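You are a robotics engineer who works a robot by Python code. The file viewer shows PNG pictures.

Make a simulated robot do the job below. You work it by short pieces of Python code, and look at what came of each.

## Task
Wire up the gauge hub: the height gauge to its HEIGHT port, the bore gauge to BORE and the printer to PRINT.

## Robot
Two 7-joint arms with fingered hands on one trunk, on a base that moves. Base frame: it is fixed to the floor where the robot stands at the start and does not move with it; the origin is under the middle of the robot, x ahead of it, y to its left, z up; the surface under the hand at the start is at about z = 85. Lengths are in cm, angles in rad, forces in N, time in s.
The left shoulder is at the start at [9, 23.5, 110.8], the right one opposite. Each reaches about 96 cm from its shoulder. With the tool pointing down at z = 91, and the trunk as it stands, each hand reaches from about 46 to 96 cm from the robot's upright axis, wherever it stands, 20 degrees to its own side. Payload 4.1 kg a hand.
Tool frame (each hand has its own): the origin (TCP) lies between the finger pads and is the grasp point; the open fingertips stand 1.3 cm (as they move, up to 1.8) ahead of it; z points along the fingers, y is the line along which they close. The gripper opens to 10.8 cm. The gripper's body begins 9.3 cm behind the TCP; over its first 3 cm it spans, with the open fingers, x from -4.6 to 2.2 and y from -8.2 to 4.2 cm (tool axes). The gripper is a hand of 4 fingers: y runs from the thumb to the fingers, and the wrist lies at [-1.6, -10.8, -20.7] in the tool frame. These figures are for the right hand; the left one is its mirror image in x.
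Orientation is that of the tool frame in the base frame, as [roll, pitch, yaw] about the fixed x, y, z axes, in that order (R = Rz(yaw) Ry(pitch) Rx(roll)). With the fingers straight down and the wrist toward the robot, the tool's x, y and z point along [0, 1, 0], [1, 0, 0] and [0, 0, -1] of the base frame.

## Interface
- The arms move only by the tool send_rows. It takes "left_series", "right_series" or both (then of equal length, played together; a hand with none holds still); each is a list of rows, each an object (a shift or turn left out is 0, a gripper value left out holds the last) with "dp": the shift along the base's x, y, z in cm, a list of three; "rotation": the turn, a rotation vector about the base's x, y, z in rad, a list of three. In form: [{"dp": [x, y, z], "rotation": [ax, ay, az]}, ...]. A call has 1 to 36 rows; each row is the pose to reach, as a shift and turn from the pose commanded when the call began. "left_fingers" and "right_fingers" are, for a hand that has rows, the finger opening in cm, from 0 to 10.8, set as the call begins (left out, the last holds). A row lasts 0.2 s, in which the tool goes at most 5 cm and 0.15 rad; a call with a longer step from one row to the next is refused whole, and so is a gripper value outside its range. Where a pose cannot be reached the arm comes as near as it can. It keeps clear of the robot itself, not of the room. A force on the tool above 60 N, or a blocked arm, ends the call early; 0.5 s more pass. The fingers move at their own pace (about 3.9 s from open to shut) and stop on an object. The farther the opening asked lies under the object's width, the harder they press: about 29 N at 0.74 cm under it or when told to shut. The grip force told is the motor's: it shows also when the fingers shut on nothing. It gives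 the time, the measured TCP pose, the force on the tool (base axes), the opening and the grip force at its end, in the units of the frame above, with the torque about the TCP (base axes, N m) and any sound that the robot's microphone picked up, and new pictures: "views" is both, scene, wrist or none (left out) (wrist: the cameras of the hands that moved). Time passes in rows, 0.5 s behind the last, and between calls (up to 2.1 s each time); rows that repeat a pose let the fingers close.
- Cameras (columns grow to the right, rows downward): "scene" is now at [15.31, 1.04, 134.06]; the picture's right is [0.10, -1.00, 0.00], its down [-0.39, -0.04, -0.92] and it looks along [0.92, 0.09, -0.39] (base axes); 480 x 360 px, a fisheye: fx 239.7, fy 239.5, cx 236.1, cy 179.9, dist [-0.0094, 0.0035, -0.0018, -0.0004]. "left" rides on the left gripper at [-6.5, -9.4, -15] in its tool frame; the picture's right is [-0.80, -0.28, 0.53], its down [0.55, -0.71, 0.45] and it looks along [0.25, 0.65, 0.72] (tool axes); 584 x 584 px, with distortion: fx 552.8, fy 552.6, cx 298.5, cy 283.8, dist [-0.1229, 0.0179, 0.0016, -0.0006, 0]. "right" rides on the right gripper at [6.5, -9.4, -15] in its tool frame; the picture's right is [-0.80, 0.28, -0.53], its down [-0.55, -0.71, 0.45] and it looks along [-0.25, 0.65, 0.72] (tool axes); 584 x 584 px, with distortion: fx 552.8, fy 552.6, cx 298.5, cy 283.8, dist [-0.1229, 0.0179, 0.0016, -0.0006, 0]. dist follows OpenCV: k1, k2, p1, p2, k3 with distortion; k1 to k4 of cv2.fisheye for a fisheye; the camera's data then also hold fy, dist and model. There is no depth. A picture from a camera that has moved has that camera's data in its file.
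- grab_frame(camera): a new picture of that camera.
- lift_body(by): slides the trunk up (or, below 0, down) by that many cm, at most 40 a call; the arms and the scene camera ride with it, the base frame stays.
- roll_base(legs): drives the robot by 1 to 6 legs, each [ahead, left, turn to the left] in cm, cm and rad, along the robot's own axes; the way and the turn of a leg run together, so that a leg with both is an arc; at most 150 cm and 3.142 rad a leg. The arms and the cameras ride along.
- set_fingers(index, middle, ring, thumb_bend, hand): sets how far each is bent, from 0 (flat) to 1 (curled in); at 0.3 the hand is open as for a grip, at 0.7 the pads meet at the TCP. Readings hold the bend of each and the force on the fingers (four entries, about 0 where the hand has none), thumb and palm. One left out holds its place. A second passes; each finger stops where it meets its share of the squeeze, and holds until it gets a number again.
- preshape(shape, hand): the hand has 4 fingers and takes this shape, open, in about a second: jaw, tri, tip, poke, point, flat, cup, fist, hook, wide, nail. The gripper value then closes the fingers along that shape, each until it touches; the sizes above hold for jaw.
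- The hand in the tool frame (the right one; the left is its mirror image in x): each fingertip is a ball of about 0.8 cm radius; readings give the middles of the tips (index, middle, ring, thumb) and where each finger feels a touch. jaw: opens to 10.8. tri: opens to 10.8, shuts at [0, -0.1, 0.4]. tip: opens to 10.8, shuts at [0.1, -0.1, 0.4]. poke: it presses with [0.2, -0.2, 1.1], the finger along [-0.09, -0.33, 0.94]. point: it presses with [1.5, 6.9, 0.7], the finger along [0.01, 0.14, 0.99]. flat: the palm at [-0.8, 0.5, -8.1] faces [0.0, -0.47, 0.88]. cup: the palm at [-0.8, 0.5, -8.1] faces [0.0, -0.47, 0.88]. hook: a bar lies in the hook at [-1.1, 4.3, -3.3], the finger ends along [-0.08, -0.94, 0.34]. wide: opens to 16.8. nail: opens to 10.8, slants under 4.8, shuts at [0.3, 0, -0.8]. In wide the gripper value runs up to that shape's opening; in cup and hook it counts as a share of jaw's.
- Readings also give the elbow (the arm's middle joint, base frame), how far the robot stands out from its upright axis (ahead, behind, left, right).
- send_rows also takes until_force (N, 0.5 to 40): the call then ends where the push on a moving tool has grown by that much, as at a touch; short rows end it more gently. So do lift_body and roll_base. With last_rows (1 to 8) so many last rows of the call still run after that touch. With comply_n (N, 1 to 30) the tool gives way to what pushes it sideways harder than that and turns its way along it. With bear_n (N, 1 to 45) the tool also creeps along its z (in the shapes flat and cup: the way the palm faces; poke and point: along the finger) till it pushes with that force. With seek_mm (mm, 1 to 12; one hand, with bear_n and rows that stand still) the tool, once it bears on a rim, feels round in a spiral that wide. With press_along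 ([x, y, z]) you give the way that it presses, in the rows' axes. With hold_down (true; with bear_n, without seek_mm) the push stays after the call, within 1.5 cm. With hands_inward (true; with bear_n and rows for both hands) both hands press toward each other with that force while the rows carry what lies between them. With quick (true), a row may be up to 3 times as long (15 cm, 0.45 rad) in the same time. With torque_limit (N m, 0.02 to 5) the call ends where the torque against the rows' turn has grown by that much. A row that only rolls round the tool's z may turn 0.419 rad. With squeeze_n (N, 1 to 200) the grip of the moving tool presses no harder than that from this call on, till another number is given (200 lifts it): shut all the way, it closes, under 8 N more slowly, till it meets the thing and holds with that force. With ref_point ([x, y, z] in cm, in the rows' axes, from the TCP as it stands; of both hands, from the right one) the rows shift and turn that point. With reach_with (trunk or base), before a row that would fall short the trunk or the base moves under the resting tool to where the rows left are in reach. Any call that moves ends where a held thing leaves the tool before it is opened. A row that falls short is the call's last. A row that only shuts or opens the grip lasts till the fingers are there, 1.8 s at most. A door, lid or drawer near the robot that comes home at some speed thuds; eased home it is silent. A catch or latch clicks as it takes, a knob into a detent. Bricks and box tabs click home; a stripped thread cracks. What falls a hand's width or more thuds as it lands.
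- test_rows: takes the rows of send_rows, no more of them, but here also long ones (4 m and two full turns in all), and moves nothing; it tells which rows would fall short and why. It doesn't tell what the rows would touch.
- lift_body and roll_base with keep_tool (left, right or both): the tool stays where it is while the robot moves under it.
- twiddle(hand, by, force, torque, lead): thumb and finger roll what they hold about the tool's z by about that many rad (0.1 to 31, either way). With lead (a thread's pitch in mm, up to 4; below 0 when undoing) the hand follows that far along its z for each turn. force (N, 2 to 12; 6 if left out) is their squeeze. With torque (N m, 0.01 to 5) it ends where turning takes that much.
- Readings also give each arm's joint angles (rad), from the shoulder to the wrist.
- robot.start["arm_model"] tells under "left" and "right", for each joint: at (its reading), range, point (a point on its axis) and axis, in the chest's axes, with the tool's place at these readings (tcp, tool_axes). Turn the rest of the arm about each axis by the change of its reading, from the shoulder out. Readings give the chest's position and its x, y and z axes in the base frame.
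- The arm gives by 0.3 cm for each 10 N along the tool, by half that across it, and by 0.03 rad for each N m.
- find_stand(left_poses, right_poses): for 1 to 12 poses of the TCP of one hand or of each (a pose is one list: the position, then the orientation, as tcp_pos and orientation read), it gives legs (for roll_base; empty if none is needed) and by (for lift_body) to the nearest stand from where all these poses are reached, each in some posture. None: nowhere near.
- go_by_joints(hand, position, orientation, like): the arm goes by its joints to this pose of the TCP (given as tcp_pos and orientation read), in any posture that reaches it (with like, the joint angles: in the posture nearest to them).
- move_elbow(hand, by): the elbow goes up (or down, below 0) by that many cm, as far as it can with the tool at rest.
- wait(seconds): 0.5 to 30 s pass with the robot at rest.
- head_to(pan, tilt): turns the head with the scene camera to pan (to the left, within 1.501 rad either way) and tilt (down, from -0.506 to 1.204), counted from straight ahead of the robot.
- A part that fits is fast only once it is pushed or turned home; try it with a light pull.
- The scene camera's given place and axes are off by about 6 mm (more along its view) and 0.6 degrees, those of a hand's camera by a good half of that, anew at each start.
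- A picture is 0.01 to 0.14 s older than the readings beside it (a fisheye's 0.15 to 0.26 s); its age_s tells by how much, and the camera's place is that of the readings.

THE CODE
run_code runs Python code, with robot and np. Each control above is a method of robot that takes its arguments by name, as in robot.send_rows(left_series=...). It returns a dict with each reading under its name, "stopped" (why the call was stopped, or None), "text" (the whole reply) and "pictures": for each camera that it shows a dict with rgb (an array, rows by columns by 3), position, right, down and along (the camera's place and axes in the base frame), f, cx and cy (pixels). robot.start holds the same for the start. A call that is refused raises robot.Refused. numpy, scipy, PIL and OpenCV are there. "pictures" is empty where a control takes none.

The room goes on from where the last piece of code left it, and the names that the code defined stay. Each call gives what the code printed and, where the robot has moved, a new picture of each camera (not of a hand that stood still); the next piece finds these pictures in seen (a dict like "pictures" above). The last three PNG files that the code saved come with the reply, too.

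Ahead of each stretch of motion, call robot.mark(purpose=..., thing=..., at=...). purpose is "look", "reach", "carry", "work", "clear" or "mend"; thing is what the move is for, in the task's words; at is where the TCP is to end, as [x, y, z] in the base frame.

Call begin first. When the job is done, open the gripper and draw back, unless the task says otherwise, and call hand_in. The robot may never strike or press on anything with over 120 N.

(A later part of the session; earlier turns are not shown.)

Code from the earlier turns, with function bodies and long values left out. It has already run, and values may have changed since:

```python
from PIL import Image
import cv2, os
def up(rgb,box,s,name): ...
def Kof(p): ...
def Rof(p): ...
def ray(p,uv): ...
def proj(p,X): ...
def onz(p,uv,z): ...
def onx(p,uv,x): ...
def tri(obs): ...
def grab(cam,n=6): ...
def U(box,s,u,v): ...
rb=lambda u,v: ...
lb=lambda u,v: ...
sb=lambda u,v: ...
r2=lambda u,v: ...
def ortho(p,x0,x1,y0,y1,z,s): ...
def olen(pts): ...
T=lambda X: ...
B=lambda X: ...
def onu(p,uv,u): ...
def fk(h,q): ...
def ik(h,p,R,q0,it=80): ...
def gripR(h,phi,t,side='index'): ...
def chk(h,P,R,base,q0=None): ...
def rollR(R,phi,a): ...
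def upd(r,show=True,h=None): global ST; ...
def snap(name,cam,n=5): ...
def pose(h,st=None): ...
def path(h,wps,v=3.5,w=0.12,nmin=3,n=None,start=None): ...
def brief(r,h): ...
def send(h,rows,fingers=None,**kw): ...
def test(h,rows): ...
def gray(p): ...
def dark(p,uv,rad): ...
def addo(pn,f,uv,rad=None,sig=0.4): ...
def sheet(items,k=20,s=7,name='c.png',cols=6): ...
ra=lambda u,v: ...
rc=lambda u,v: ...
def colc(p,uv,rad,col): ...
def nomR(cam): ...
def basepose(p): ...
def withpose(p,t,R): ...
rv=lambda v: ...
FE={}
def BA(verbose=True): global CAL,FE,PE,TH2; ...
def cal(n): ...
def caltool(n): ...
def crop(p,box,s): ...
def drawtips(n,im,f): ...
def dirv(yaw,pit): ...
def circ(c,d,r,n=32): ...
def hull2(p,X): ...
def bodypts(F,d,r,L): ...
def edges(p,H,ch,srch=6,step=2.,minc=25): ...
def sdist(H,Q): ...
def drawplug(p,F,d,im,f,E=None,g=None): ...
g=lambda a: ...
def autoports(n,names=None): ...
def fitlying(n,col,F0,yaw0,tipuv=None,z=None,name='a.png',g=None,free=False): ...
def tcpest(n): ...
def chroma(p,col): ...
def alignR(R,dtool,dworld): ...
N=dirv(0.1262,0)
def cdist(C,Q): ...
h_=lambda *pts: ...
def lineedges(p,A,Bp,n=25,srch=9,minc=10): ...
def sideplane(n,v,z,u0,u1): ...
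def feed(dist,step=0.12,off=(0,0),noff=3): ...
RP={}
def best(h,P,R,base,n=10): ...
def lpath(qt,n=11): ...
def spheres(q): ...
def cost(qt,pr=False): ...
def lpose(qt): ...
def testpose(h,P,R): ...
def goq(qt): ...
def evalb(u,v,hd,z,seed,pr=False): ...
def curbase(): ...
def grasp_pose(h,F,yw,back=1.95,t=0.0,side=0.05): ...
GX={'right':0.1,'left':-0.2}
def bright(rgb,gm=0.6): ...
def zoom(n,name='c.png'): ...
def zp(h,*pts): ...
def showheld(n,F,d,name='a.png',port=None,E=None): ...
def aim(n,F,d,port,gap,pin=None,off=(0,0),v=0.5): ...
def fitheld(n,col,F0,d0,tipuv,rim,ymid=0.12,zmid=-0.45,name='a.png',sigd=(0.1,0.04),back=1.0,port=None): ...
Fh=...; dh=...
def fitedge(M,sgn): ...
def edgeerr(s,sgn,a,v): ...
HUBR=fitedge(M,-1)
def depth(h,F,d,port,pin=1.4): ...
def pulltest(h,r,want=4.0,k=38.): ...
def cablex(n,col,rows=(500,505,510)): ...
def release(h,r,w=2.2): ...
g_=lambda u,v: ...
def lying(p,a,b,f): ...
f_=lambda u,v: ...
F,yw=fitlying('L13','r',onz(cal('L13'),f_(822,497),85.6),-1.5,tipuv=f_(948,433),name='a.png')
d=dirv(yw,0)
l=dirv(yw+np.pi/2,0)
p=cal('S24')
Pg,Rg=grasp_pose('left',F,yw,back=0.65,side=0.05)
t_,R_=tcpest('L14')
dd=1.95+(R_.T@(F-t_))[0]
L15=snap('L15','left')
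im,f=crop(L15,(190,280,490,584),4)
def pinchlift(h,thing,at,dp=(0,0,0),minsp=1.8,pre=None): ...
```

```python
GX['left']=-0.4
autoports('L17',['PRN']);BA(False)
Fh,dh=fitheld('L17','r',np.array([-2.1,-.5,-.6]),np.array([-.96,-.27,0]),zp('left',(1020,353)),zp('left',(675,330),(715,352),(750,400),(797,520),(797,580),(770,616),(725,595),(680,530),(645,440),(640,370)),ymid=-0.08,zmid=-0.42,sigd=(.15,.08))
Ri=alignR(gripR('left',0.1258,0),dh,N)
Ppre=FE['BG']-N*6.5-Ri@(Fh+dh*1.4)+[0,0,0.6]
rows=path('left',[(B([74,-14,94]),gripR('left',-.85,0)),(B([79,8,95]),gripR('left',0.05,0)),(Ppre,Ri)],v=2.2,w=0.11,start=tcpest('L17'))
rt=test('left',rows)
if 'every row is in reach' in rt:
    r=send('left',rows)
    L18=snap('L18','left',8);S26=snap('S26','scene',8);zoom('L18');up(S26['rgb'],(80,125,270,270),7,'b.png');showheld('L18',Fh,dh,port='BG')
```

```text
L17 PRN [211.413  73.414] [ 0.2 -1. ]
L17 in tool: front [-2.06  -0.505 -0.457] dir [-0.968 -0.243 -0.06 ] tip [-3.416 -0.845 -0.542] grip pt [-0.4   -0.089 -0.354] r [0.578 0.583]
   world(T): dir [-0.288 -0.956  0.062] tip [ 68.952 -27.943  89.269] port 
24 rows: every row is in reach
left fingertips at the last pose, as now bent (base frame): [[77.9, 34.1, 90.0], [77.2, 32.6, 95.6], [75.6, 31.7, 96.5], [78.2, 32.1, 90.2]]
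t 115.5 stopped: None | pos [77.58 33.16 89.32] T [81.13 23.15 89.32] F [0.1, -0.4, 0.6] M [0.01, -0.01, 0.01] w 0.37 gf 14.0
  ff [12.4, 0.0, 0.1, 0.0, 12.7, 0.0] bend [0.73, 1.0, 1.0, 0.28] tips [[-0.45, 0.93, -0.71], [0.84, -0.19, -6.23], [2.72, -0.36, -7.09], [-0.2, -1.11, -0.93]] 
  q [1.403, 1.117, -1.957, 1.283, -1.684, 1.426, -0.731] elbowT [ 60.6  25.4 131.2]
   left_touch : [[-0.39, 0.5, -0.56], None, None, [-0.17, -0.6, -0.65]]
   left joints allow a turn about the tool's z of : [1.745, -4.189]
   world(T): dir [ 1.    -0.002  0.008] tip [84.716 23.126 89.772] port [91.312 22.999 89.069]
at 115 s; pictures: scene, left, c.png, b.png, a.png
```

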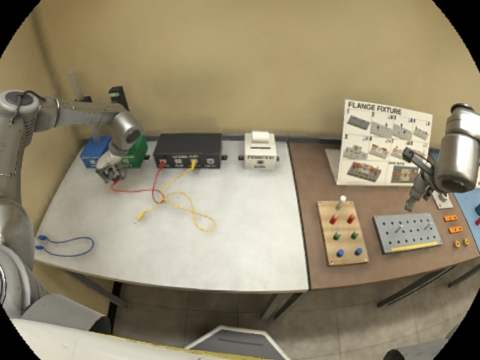

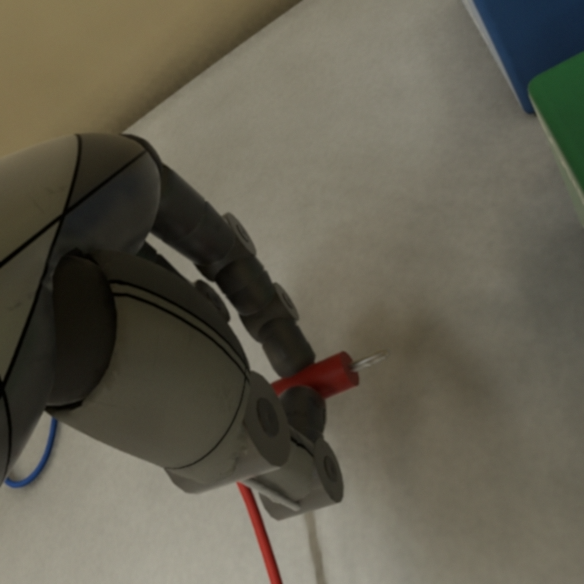

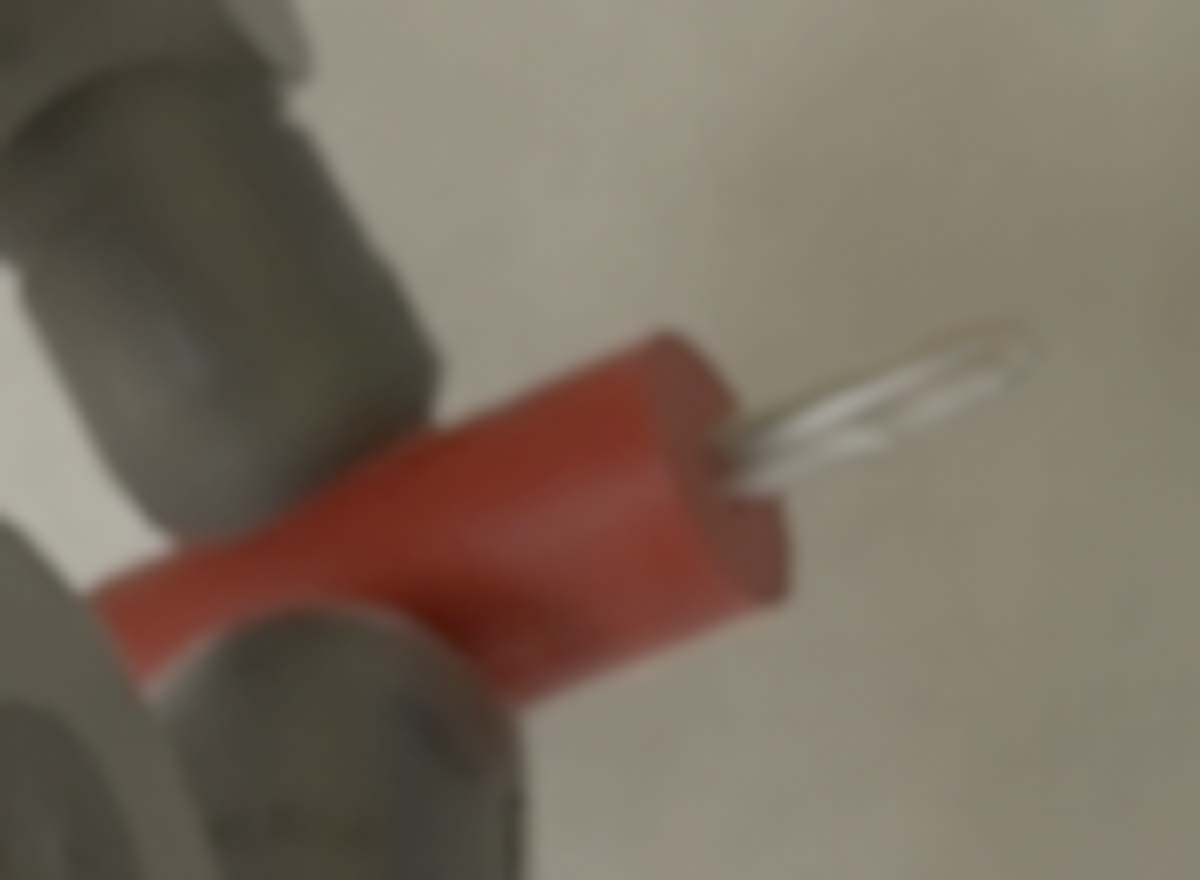

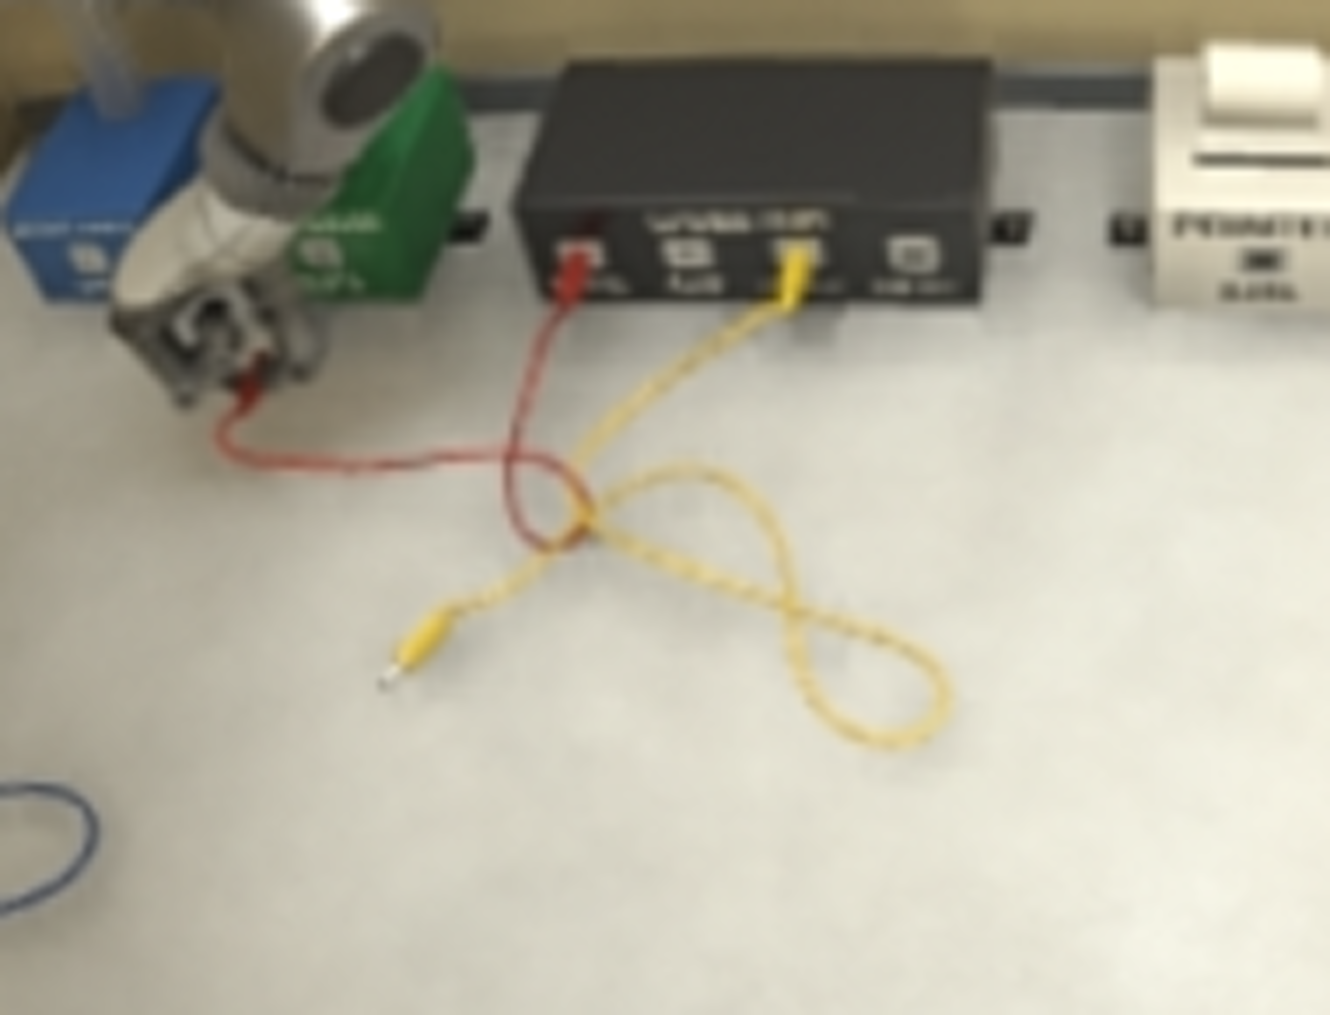

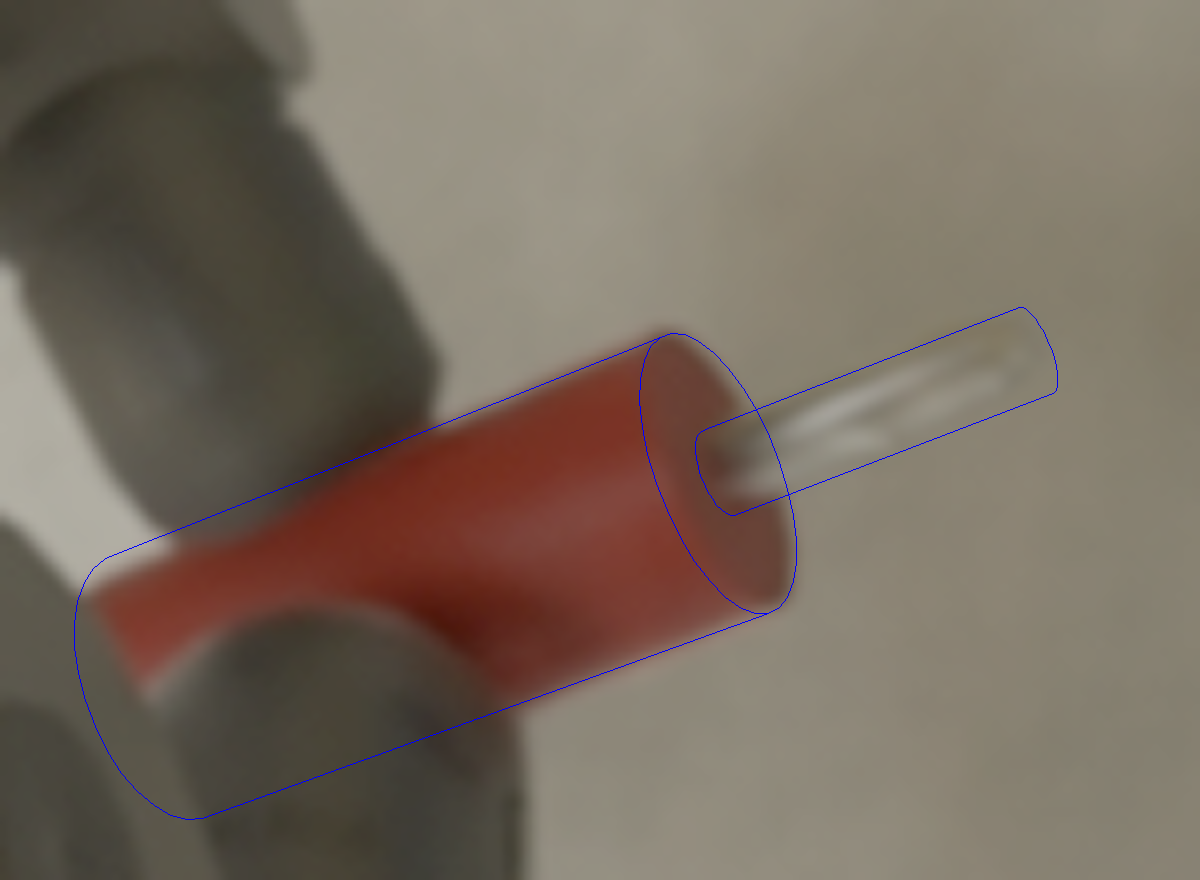

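```python
GX['left']=-0.3
Fh,dh=fitheld('L18','r',Fh,dh,zp('left',(1022,347)),zp('left',(665,330),(705,355),(738,405),(786,520),(793,570),(775,603),(735,585),(690,515),(655,430),(646,365)),ymid=-0.08,zmid=-0.40,sigd=(.15,.08),port='BG')
for k,uv in dict(HG=(90,259),BG=(321,254),AUX=(687,252),PRINT=(914,254),PRN=(1261,261)).items(): addo('S26',k,U((80,125),7,*uv),sig=.5)
BA(False)
def boxov(n,v0,v1,name,z1=92.05,u1=103.3,box=(0,0,584,584),s=2):
    p=cal(n);q=dict(p);q['rgb']=bright(p['rgb'],.7);im,f=crop(q,box,s)
    for z in (85,z1):
        c=[(91.3,v0),(91.3,v1),(u1,v1),(u1,v0),(91.3,v0)]
        for a,b in zip(c[:-1],c[1:]):
            X=B(np.linspace([*a,z],[*b,z],12))
            for uv in proj(p,X): cv2.circle(im,f(uv),1,(255,0,255),-1)
    Image.fromarray(im).save(name)
vb=T(FE['BG'])[1];boxov('L0',vb-4.6,vb+4.6,'b.png',box=(200,100,450,380),s=4);boxov('L18',vb-4.6,vb+4.6,'c.png',box=(384,0,584,260),s=4)
```

```text
L18 in tool: front [-2.017 -0.403 -0.307] dir [-0.983 -0.184  0.009] tip [-3.393 -0.661 -0.294] grip pt [-0.3   -0.082 -0.323] r [0.568 0.575]
   world(T): dir [ 0.996  0.059 -0.061] tip [84.637 23.298 89.527] port [91.312 22.999 89.069]
at 115 s; pictures: a.png, b.png, c.png
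```

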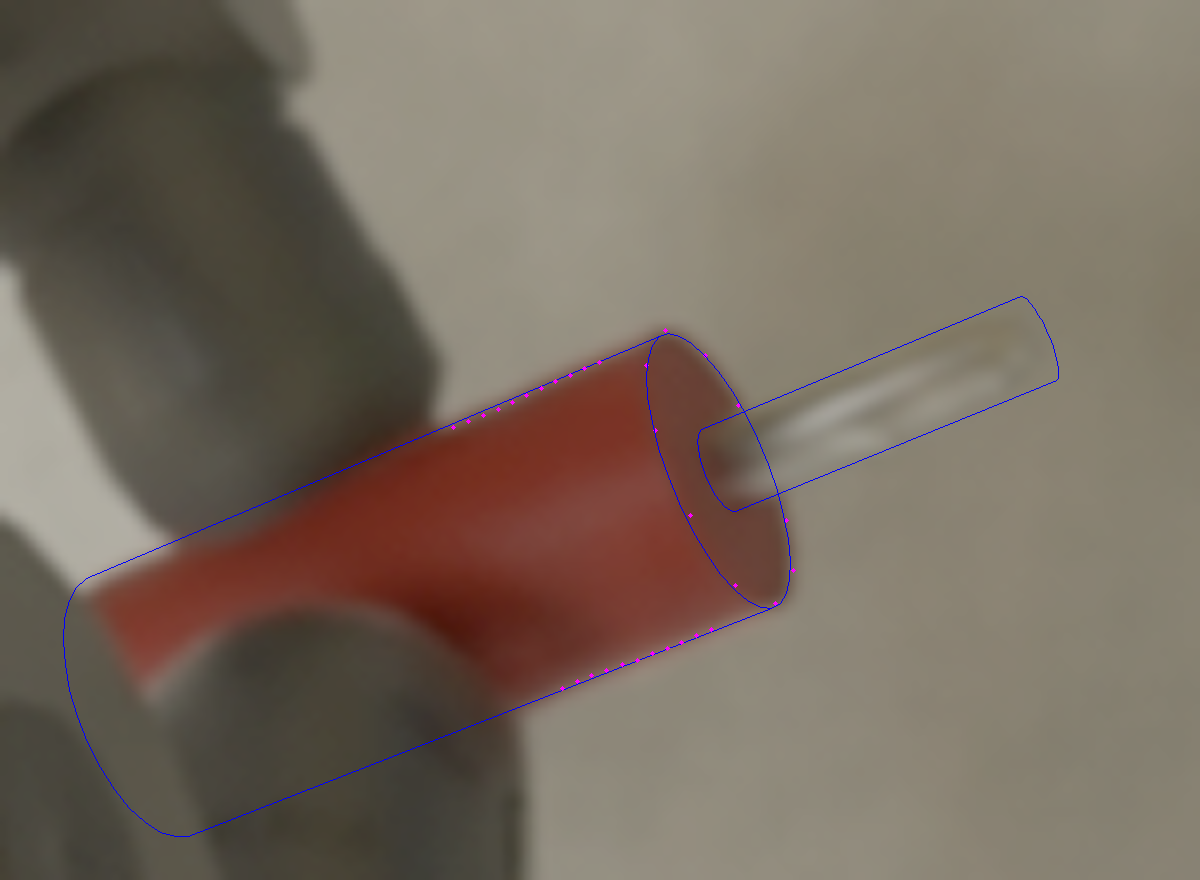

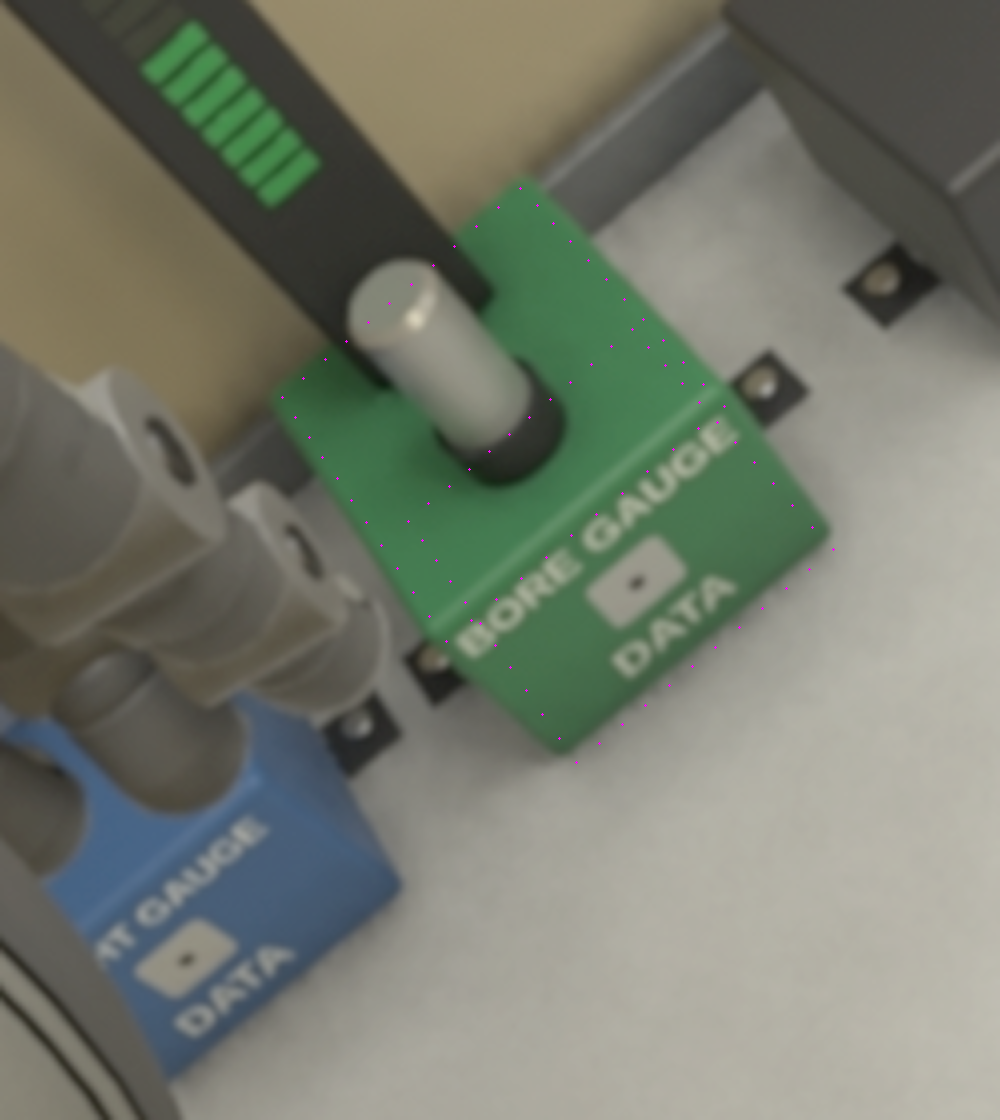

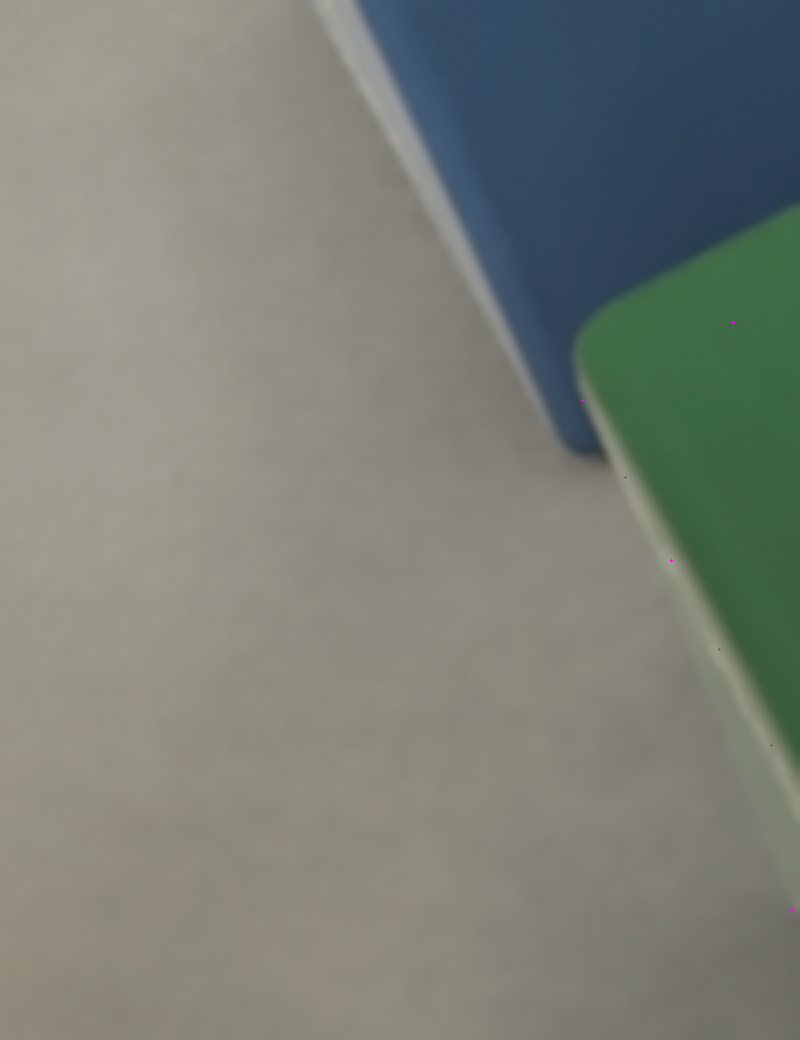

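```python
r=send('left',aim('L18',Fh,dh,'BG',1.2,v=1.3))
L19=snap('L19','left',8);zoom('L19');showheld('L19',Fh,dh,port='BG')
def halfw(names,vc,w0,ur_l,ur_r):
    for n in names:
        for sgn,ur in ((1,ur_l),(-1,ur_r)):
            try:
                a,v=sideplane(n,vc+sgn*w0,92,*ur); s=np.r_[vc+sgn*(w0-HUBR[2]),HUBR[1:]];print('   side',sgn,'edge offset to the left',round(edgeerr(s,sgn,a,v),3))
            except Exception as e: print(n,sgn,'none')
def sideplane(n,v,z,u0,u1,srch=9):
    p=cal(n);E=lineedges(p,B([u0,v,z+.35]),B([u1,v,z+.35]),srch=srch); d=T(ray(p,E));o=T(p['position'])
    a=np.arctan2(d[:,1],-d[:,2]); am=np.median(a); vv=o[1]+np.tan(am)*(o[2]-z)
    print(n,len(E),'angle',round(am,4),'mad',round(np.median(abs(a-am)),5),'v at z',round(vv,3)); return am,vv
vb=T(FE['BG'])[1]
halfw(['L0','L1'],vb,4.8,(96,102),(96,102));halfw(['L18'],vb,4.8,(91.9,93),(92,93));halfw(['L19'],vb,4.8,(91.9,93),(92,96))
```

```text
t 117.0 stopped: None | pos [82.98 33.46 88.63] T [86.53 22.77 88.63] F [-0.1, -0.2, 0.8] M [0.01, 0.02, 0.01] w 0.37 gf 14.4
  ff [12.4, 0.0, 0.0, 0.0, 12.7, 0.0] bend [0.73, 1.0, 1.0, 0.28] tips [[-0.45, 0.93, -0.71], [0.84, -0.19, -6.23], [2.72, -0.36, -7.09], [-0.2, -1.11, -0.93]] 
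  q [1.381, 1.031, -1.929, 1.105, -1.702, 1.372, -0.827] elbowT [ 62.1  23.2 129.9]
   left_touch : [[-0.47, 0.54, -0.58], None, None, [-0.14, -0.63, -0.57]]
   left joints allow a turn about the tool's z of : [1.745, -1.047]
   world(T): dir [ 1.     0.006 -0.004] tip [89.996 22.809 88.952] port [91.306 22.999 89.073]
L0 25 angle 0.1711 mad 0.00035 v at z 27.993
   side 1 edge offset to the left 0.151
L0 25 angle -0.0746 mad 0.00031 v at z 17.99
   side -1 edge offset to the left -0.192
L1 25 angle 0.1772 mad 9e-05 v at z 28.046
   side 1 edge offset to the left 0.202
L1 25 angle -0.0205 mad 0.00014 v at z 18.004
   side -1 edge offset to the left -0.19
L18 23 angle 0.822 mad 5e-05 v at z 28.391
   side 1 edge offset to the left 0.203
L18 -1 none
L19 22 angle 0.8586 mad 0.00028 v at z 28.286
   side 1 edge offset to the left 0.06
L19 -1 none
at 117 s; pictures: scene, left, c.png, a.png
```

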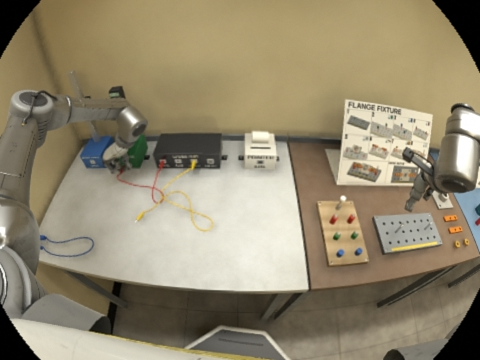

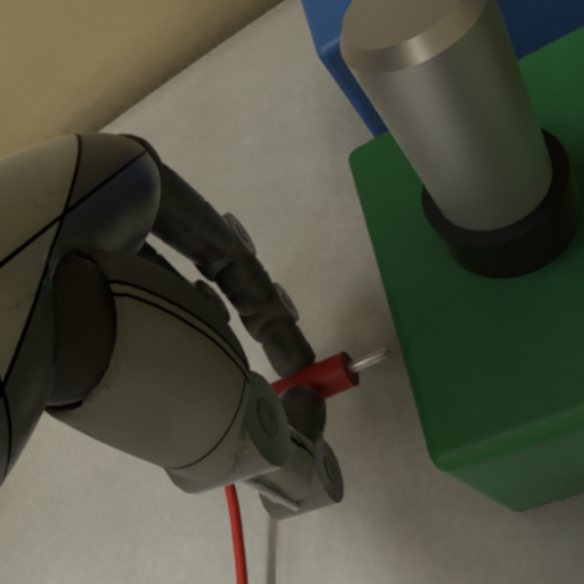

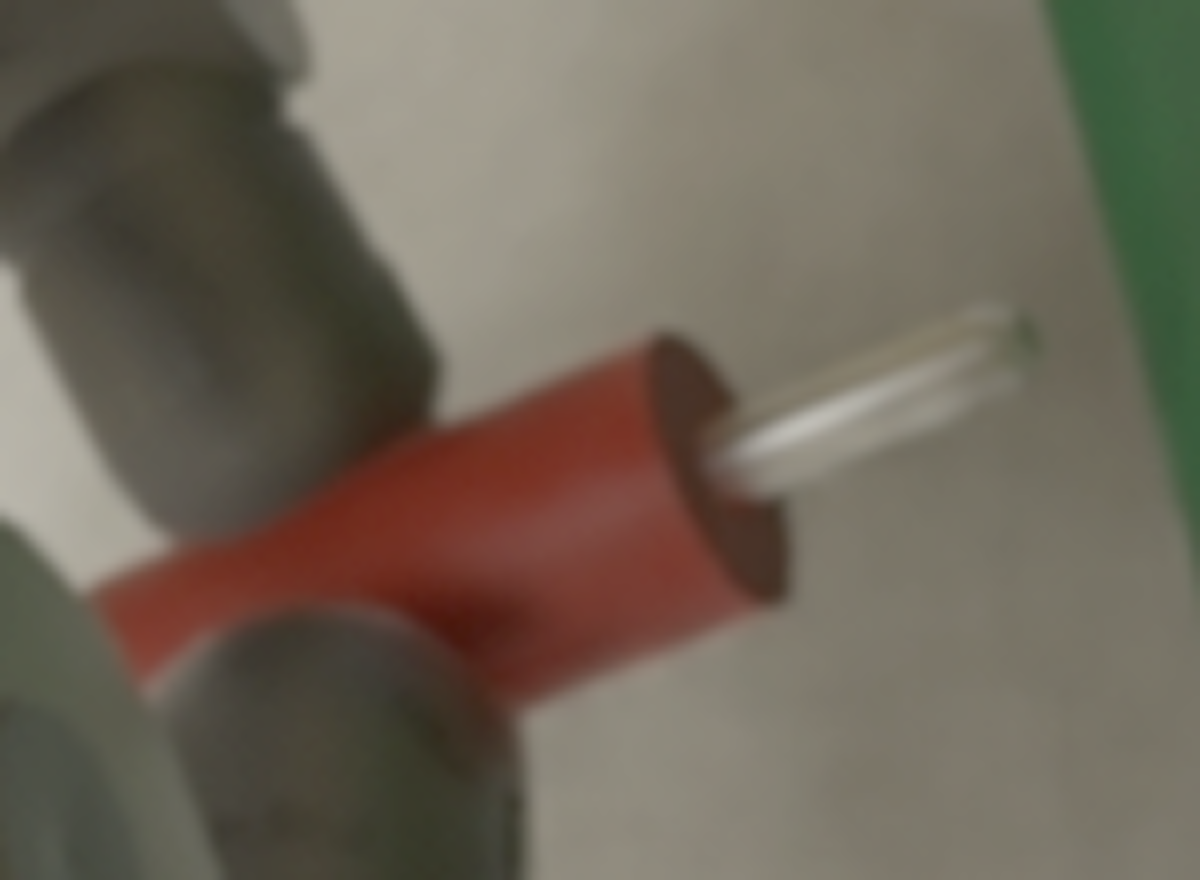

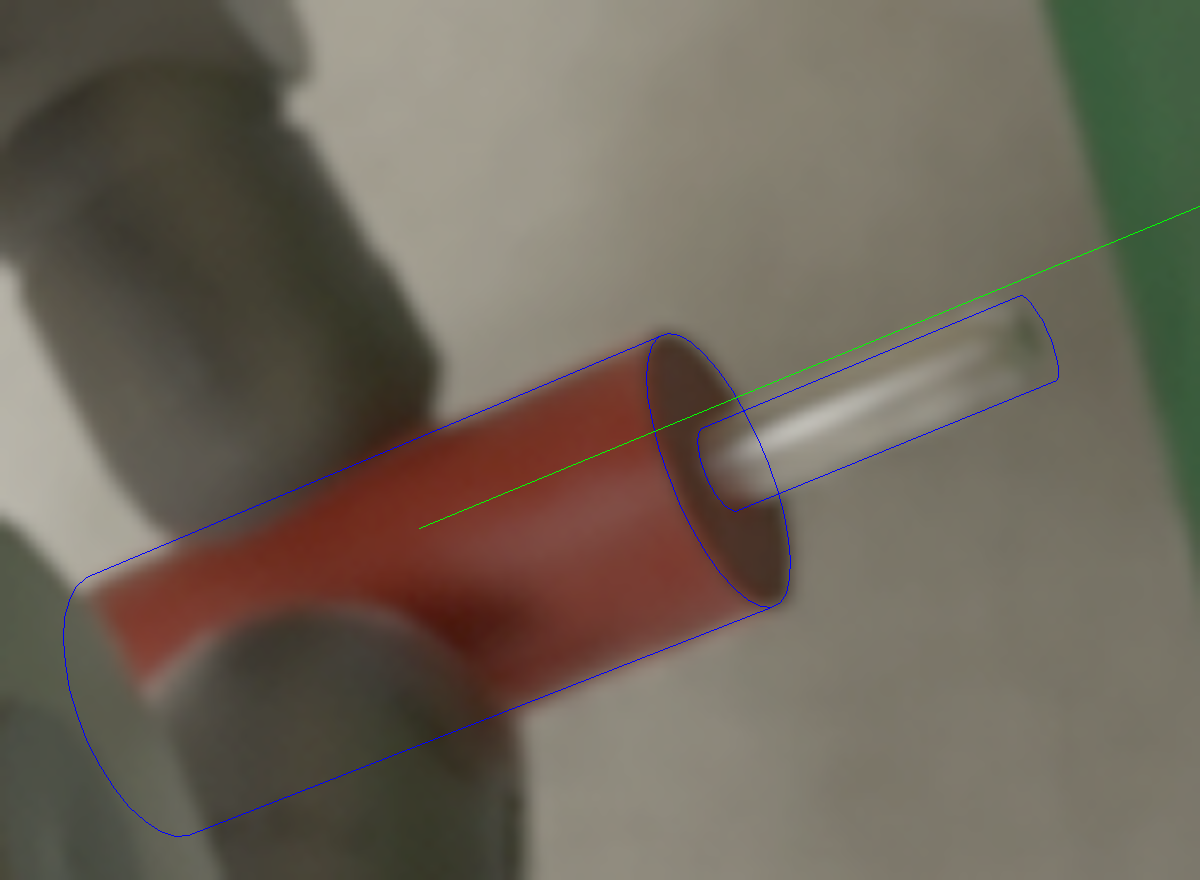

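```python
def feedin(h,gap,dv,dz,extra=0.95,uf=3.5):
    a0=max(gap-0.55,0.3)
    xs=list(np.linspace(0,a0,4)[1:])+list(np.arange(a0+.15,gap+extra,.13))
    return send(h,[{'dp':B([a,dv*min(1,a/(a0*.7)),dz*min(1,a/(a0*.7))]).tolist()} for a in xs],until_force=uf)
robot.mark(purpose='work',thing='red lead plug into the bore gauge',at=(FE['BG']-N*2.1-[0,0,.4]).round(1).tolist())
r=feedin('left',1.3,0.13,0.06);print('depth',depth('left',Fh,dh,'BG'))
L20=snap('L20','left');showheld('L20',Fh,dh,port='BG')
```

```text
t 119.9 stopped: stopped in row 12 (left hand): the force on the tool changed by as much as was asked; the commanded pose now lies on the row's line, as far along as the tool got | pos [84.87 33.96 88.65] T [88.46 23.03 88.65] F [1.1, 0.7, 0.3] M [-0.01, 0.02, 0.02] w 0.45 gf 14.3
  ff [12.2, 0.0, 0.0, 0.1, 12.1, 0.0] bend [0.73, 1.0, 1.0, 0.28] tips [[-0.45, 0.93, -0.71], [0.84, -0.19, -6.23], [2.72, -0.36, -7.09], [-0.25, -1.27, -0.91]] 
  q [1.37, 0.997, -1.916, 1.018, -1.691, 1.37, -0.88] elbowT [ 63.   22.1 128.9]
   left_touch : [[-0.42, 0.49, -0.58], None, None, [-0.14, -0.64, -0.65]]
   left joints allow a turn about the tool's z of : [1.571, -0.873]
   stopped in row 12 (left hand) : the force on the tool changed by as much as was asked; the commanded pose now lies on the row's line, as far along as the tool got
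depth 0.6135466483555886
   world(T): dir [ 1.     0.007 -0.003] tip [91.87  22.933 89.052] port [91.306 22.999 89.073]
at 120 s; pictures: scene, left, a.png
```

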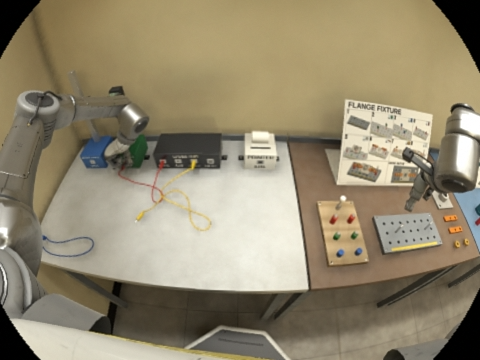

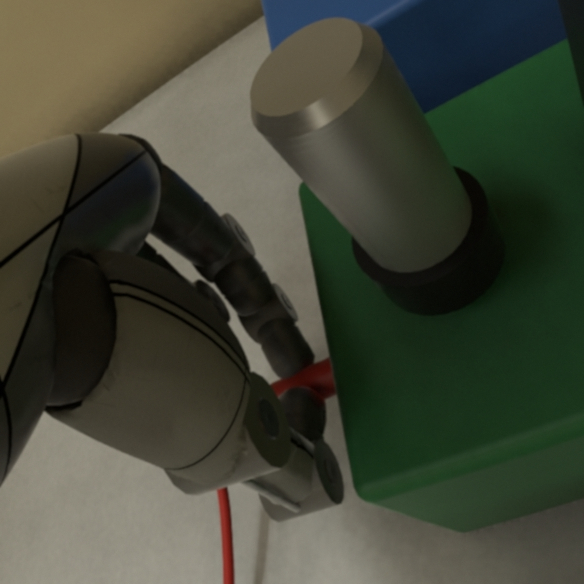

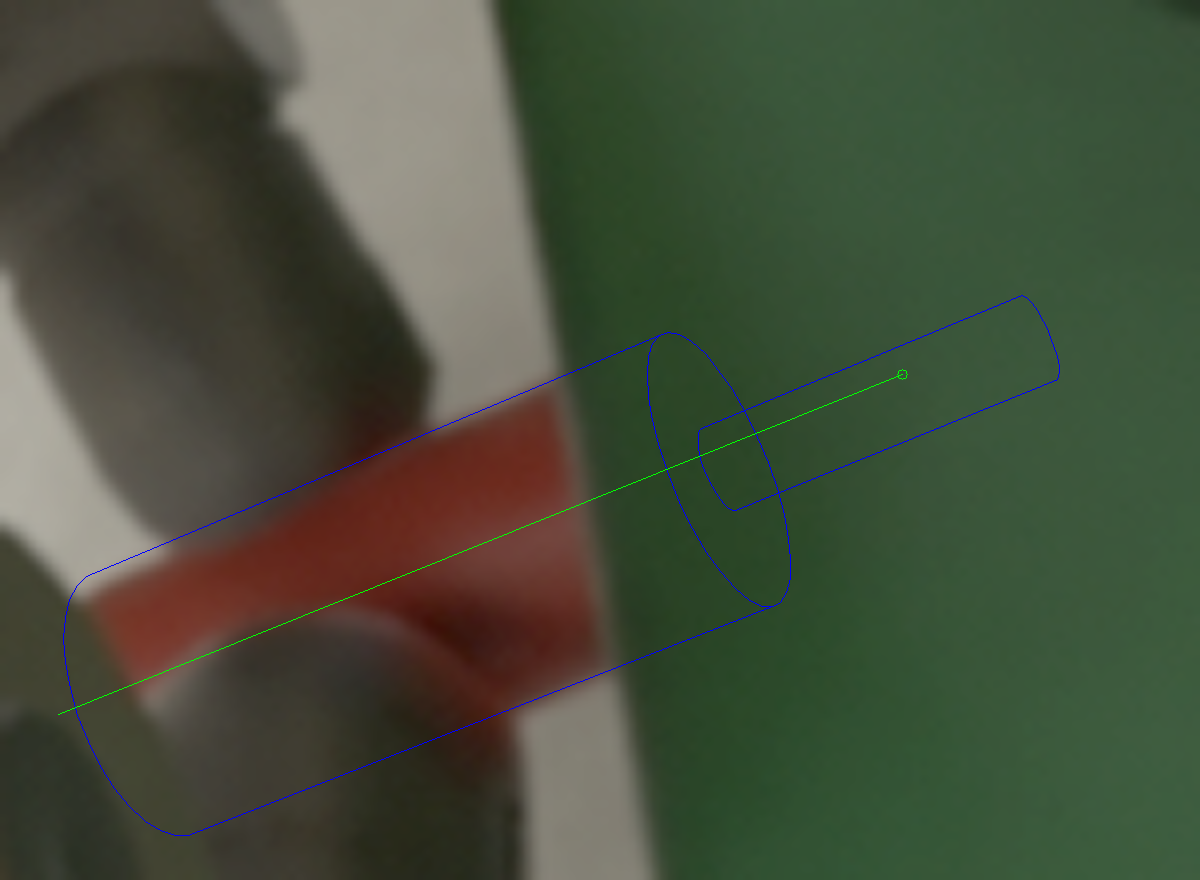

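```python
def presshome(h,dist=1.5,dyaw=0.0,n=12,sq=24,uf=20):
    t_,R_=pose(h);g=R_@np.array([GX[h],0,-.4]);rows=[]
    for i in range(n):
        a=dyaw*min(1,(i+1)/6);rows.append({'dp':(N*dist*(i+1)/n+g-rv([0,0,a])@g).tolist(),'rotation':[0,0,a]})
    return send(h,rows,fingers=0,squeeze_n=sq,until_force=uf)
r=presshome('left',1.55,dyaw=-0.1);print('depth',depth('left',Fh,dh,'BG'))
```

```text
t 122.8 stopped: None | pos [85.71 34.23 88.68] T [89.33 23.19 88.68] F [-13.3, -0.9, 0.3] M [0.0, -0.11, 0.04] w 0.45 gf 23.7
  ff [21.1, 0.1, 0.1, 0.0, 22.4, 0.0] bend [0.73, 1.0, 1.0, 0.27] tips [[-0.39, 0.73, -0.8], [0.84, -0.19, -6.23], [2.72, -0.36, -7.09], [-0.25, -1.27, -0.91]] 
  q [1.372, 0.991, -1.918, 1.005, -1.724, 1.326, -0.965] elbowT [ 63.   21.8 129.1]
   left_touch : [[-0.29, 0.39, -0.56], None, None, [0.0, -0.66, -0.54]]
   left joints allow a turn about the tool's z of : [1.571, -0.873]
   heard : snap
depth 1.4647818402928587
at 123 s; pictures: scene, left
```

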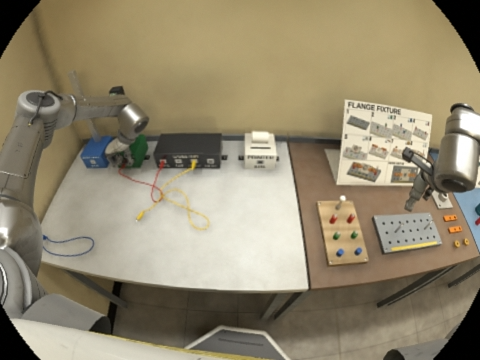

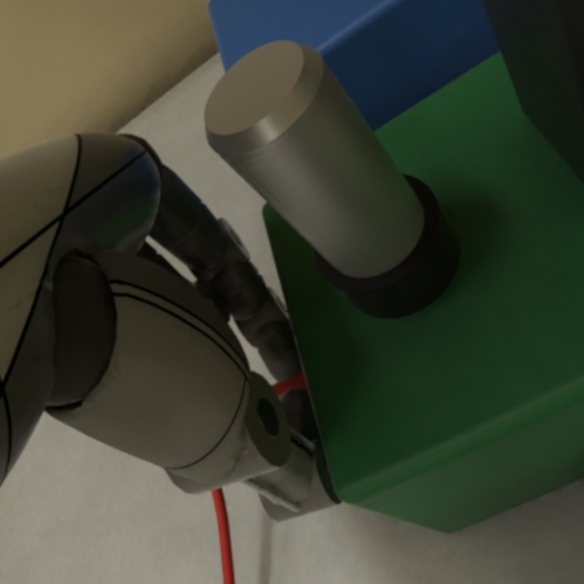

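```python
r=pulltest('left',r,want=4.5,k=22.);print('depth',depth('left',Fh,dh,'BG'))
if np.array(r['left_mean force'])@N>2.5:
    robot.mark(purpose='clear',thing='red lead plug in the bore gauge',at=(pose('left')[0]+[-1,0,3]).round(1).tolist())
    r=release('left',r)
S27=snap('S27','scene',12);up(S27['rgb'],(105,150,225,240),12,'b.png')
g_=lambda u,v:U((80,125),7,u,v)
RP['Y2']=lying(cal('S26'),(404,663),(446,617),g_);print(RP['Y2'])
F,yw=RP['Y2'];Ph,Rg=grasp_pose('left',F,yw);Ph[2]=89.5
t_,R_=pose('left')
rows=path('left',[(t_+[0,0,3.2]-N*1.0,None),(B([82,20,94.5]),gripR('left',.55,0)),(B([74,12,93.5]),gripR('left',1.8,0)),(Ph,Rg)],v=3,w=.118)
rt=test('left',rows+[{'dp':(np.array(rows[-1]['dp'])-[0,0,4.4]).tolist(),'rotation':rows[-1]['rotation']}])
print(chk('left',Ph,Rg,curbase(),[1.2,.95,-1.74,1.5,-1,1.5,1.2]))
```

```text
t 124.5 stopped: None | pos [85.61 34.15 88.67] T [89.22 23.12 88.67] F [5.9, 2.7, -0.1] M [-0.01, 0.0, 0.09] w 0.44 gf 23.9
  ff [24.0, 0.0, 0.0, 0.0, 23.7, 0.0] bend [0.73, 1.0, 1.0, 0.27] tips [[-0.35, 0.8, -0.83], [0.84, -0.19, -6.23], [2.72, -0.36, -7.09], [-0.25, -1.27, -0.91]] 
  q [1.377, 1.005, -1.92, 1.035, -1.731, 1.323, -0.946] elbowT [ 62.8  22.3 129.3]
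   left_mean force : [4.76, 2.69, 0.17]
   left_touch : [[-0.3, 0.39, -0.6], None, None, [0.02, -0.52, -0.6]]
   right_mean force : [-0.17, 0.17, 0.19]
   left joints allow a turn about the tool's z of : [1.571, -0.873]
depth 1.3541195080721387
t 125.6 stopped: None | pos [85.52 33.99 88.66] T [89.11 22.97 88.66] F [-0.2, -0.9, 0.4] M [-0.04, 0.02, 0.01] w 2.41 gf 0.1
  ff [0.0, 0.1, 0.0, 0.0, 0.0, 0.1] bend [0.7, 0.97, 0.99, 0.29] tips [[-0.19, 1.87, -0.83], [0.84, -0.41, -5.74], [2.69, -0.48, -6.76], [0.0, -2.12, -0.92]] 
  q [1.375, 1.004, -1.92, 1.031, -1.73, 1.325, -0.951] elbowT [ 63.3  22.2 129.2]
   left_mean force : [0.66, 0.07, 0.28]
   right_mean force : [-0.14, 0.31, -0.39]
   left joints allow a turn about the tool's z of : [1.571, -0.873]
(array([66.329, 20.527, 85.6  ]), np.float64(2.7633937987024577))
28 rows: every row is in reach
left fingertips at the last pose, as now bent (base frame): [[67.2, 18.2, 85.9], [69.1, 19.9, 90.8], [70.9, 19.4, 91.8], [68.9, 21.8, 86.0]]
(array([ 0.796,  1.338, -1.285,  1.487, -0.912,  1.185,  1.192]), np.float64(2.2469334198890888e-14), np.float64(0.8217211768561345), array([[ 27.334,  -0.973, 127.51 ],
       [ 28.875,   6.188, 128.147],
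       [ 33.038,  16.859, 127.194],
       [ 45.239,  40.623, 123.398],
       [ 54.803,  40.745, 117.92 ],
       [ 73.617,  29.216, 110.194],
       [ 72.401,  26.137, 105.802]]))
at 126 s; pictures: scene, left, b.png
```

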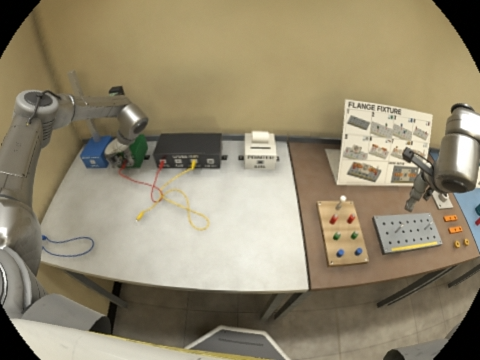

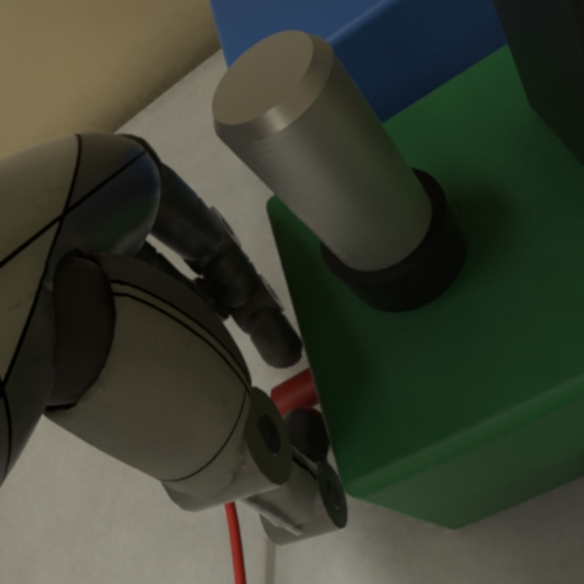

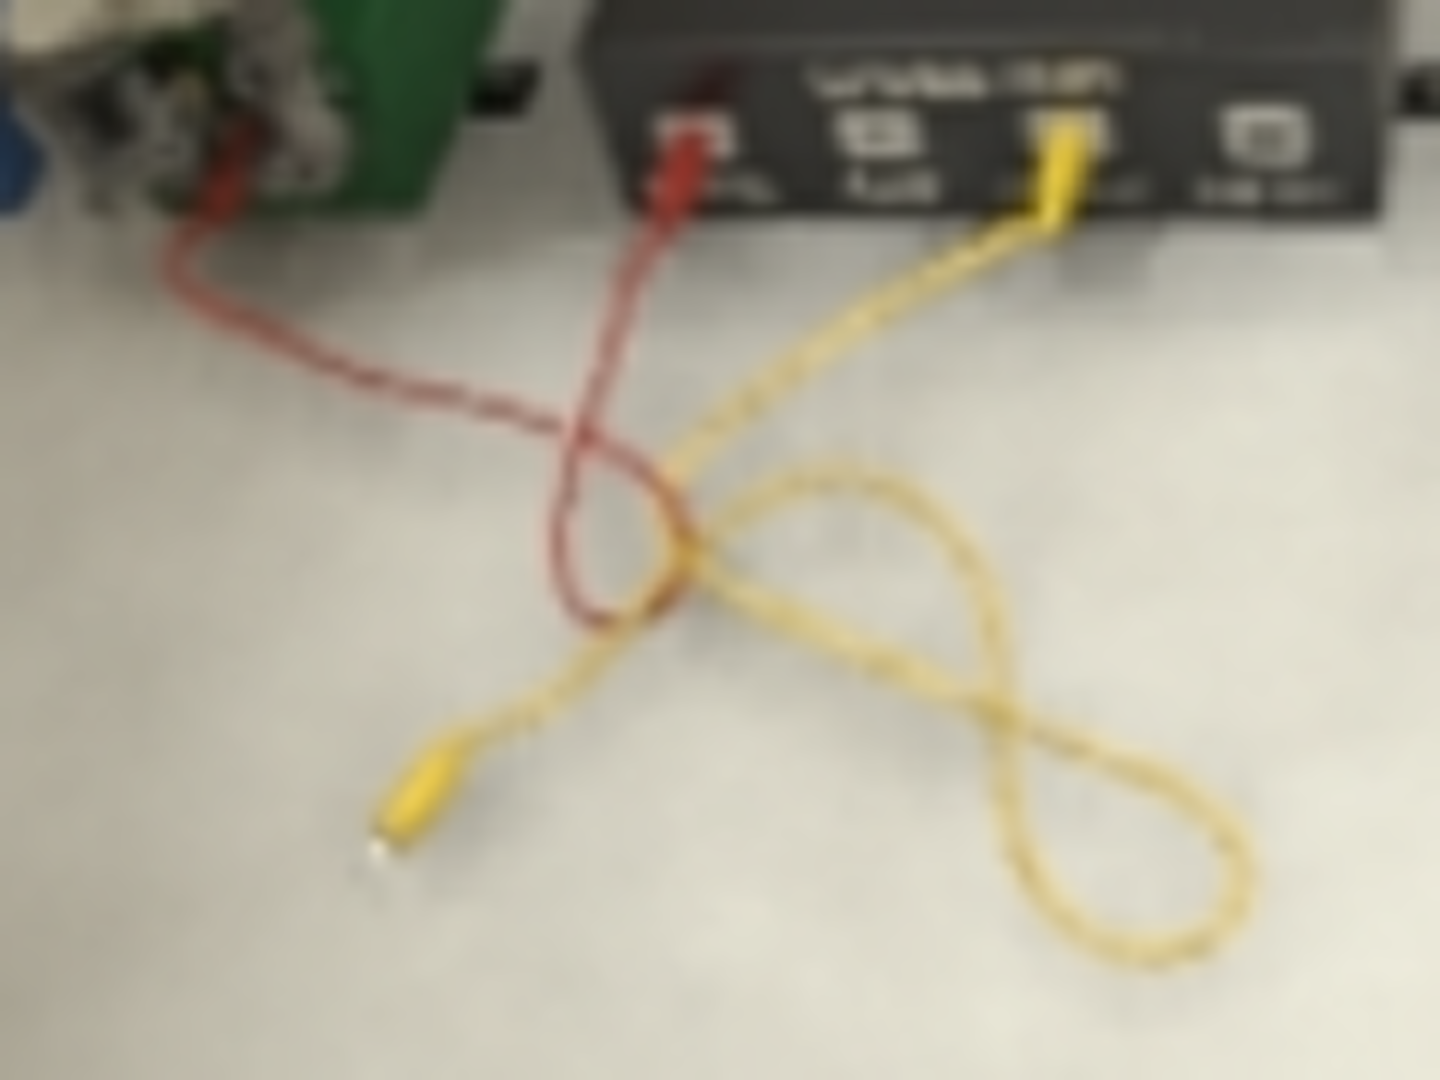

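```python
g_=lambda u,v:U((105,150),12,u,v)
RP['Y2']=lying(cal('S27'),(392,830),(452,750),g_);print(RP['Y2'])
F,yw=RP['Y2'];Ph,Rg=grasp_pose('left',F,yw);Ph[2]=89.5
rows=path('left',[(t_+[0,0,3.2]-N*1.0,None),(B([82,20,94.5]),gripR('left',.55,0)),(B([74,13,93.5]),gripR('left',1.8,0)),(Ph,Rg)],v=3,w=.118)
rt=test('left',rows)
if 'every row is in reach' in rt:
    robot.mark(purpose='reach',thing='yellow lead (height gauge), second plug',at=[Ph[0],Ph[1],85.2])
    r=send('left',rows,fingers=2.0)
    L21=snap('L21','left');S28=snap('S28','scene',8);up(S28['rgb'],(80,125,270,270),7,'b.png')
    up(L21['rgb'],(190,280,490,584),4,'a.png')
```

```text
(array([66.542, 20.633, 85.6  ]), np.float64(2.8787321063896756))
28 rows: every row is in reach
left fingertips at the last pose, as now bent (base frame): [[67.7, 18.4, 90.3], [69.4, 20.3, 95.2], [71.2, 20.1, 96.2], [68.9, 22.2, 90.4]]
t 131.5 stopped: None | pos [68.46 20.19 89.4 ] T [70.45 11.43 89.4 ] F [-0.3, -0.2, -0.6] M [0.03, 0.02, 0.01] w 1.83 gf 0.1
  ff [0.0, 0.0, 0.1, 0.0, 0.0, 0.1] bend [0.7, 0.93, 0.95, 0.29] tips [[-0.19, 1.78, -0.63], [1.04, -0.39, -5.11], [2.72, -0.73, -5.98], [-0.09, -1.77, -0.79]] 
  q [1.091, 1.393, -1.754, 1.548, -0.661, 0.974, 1.124] elbowT [ 51.6  34.1 128.6]
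   left joints allow a turn about the tool's z of : [5.585, -3.316]
at 131 s; pictures: scene, left, b.png, a.png
```

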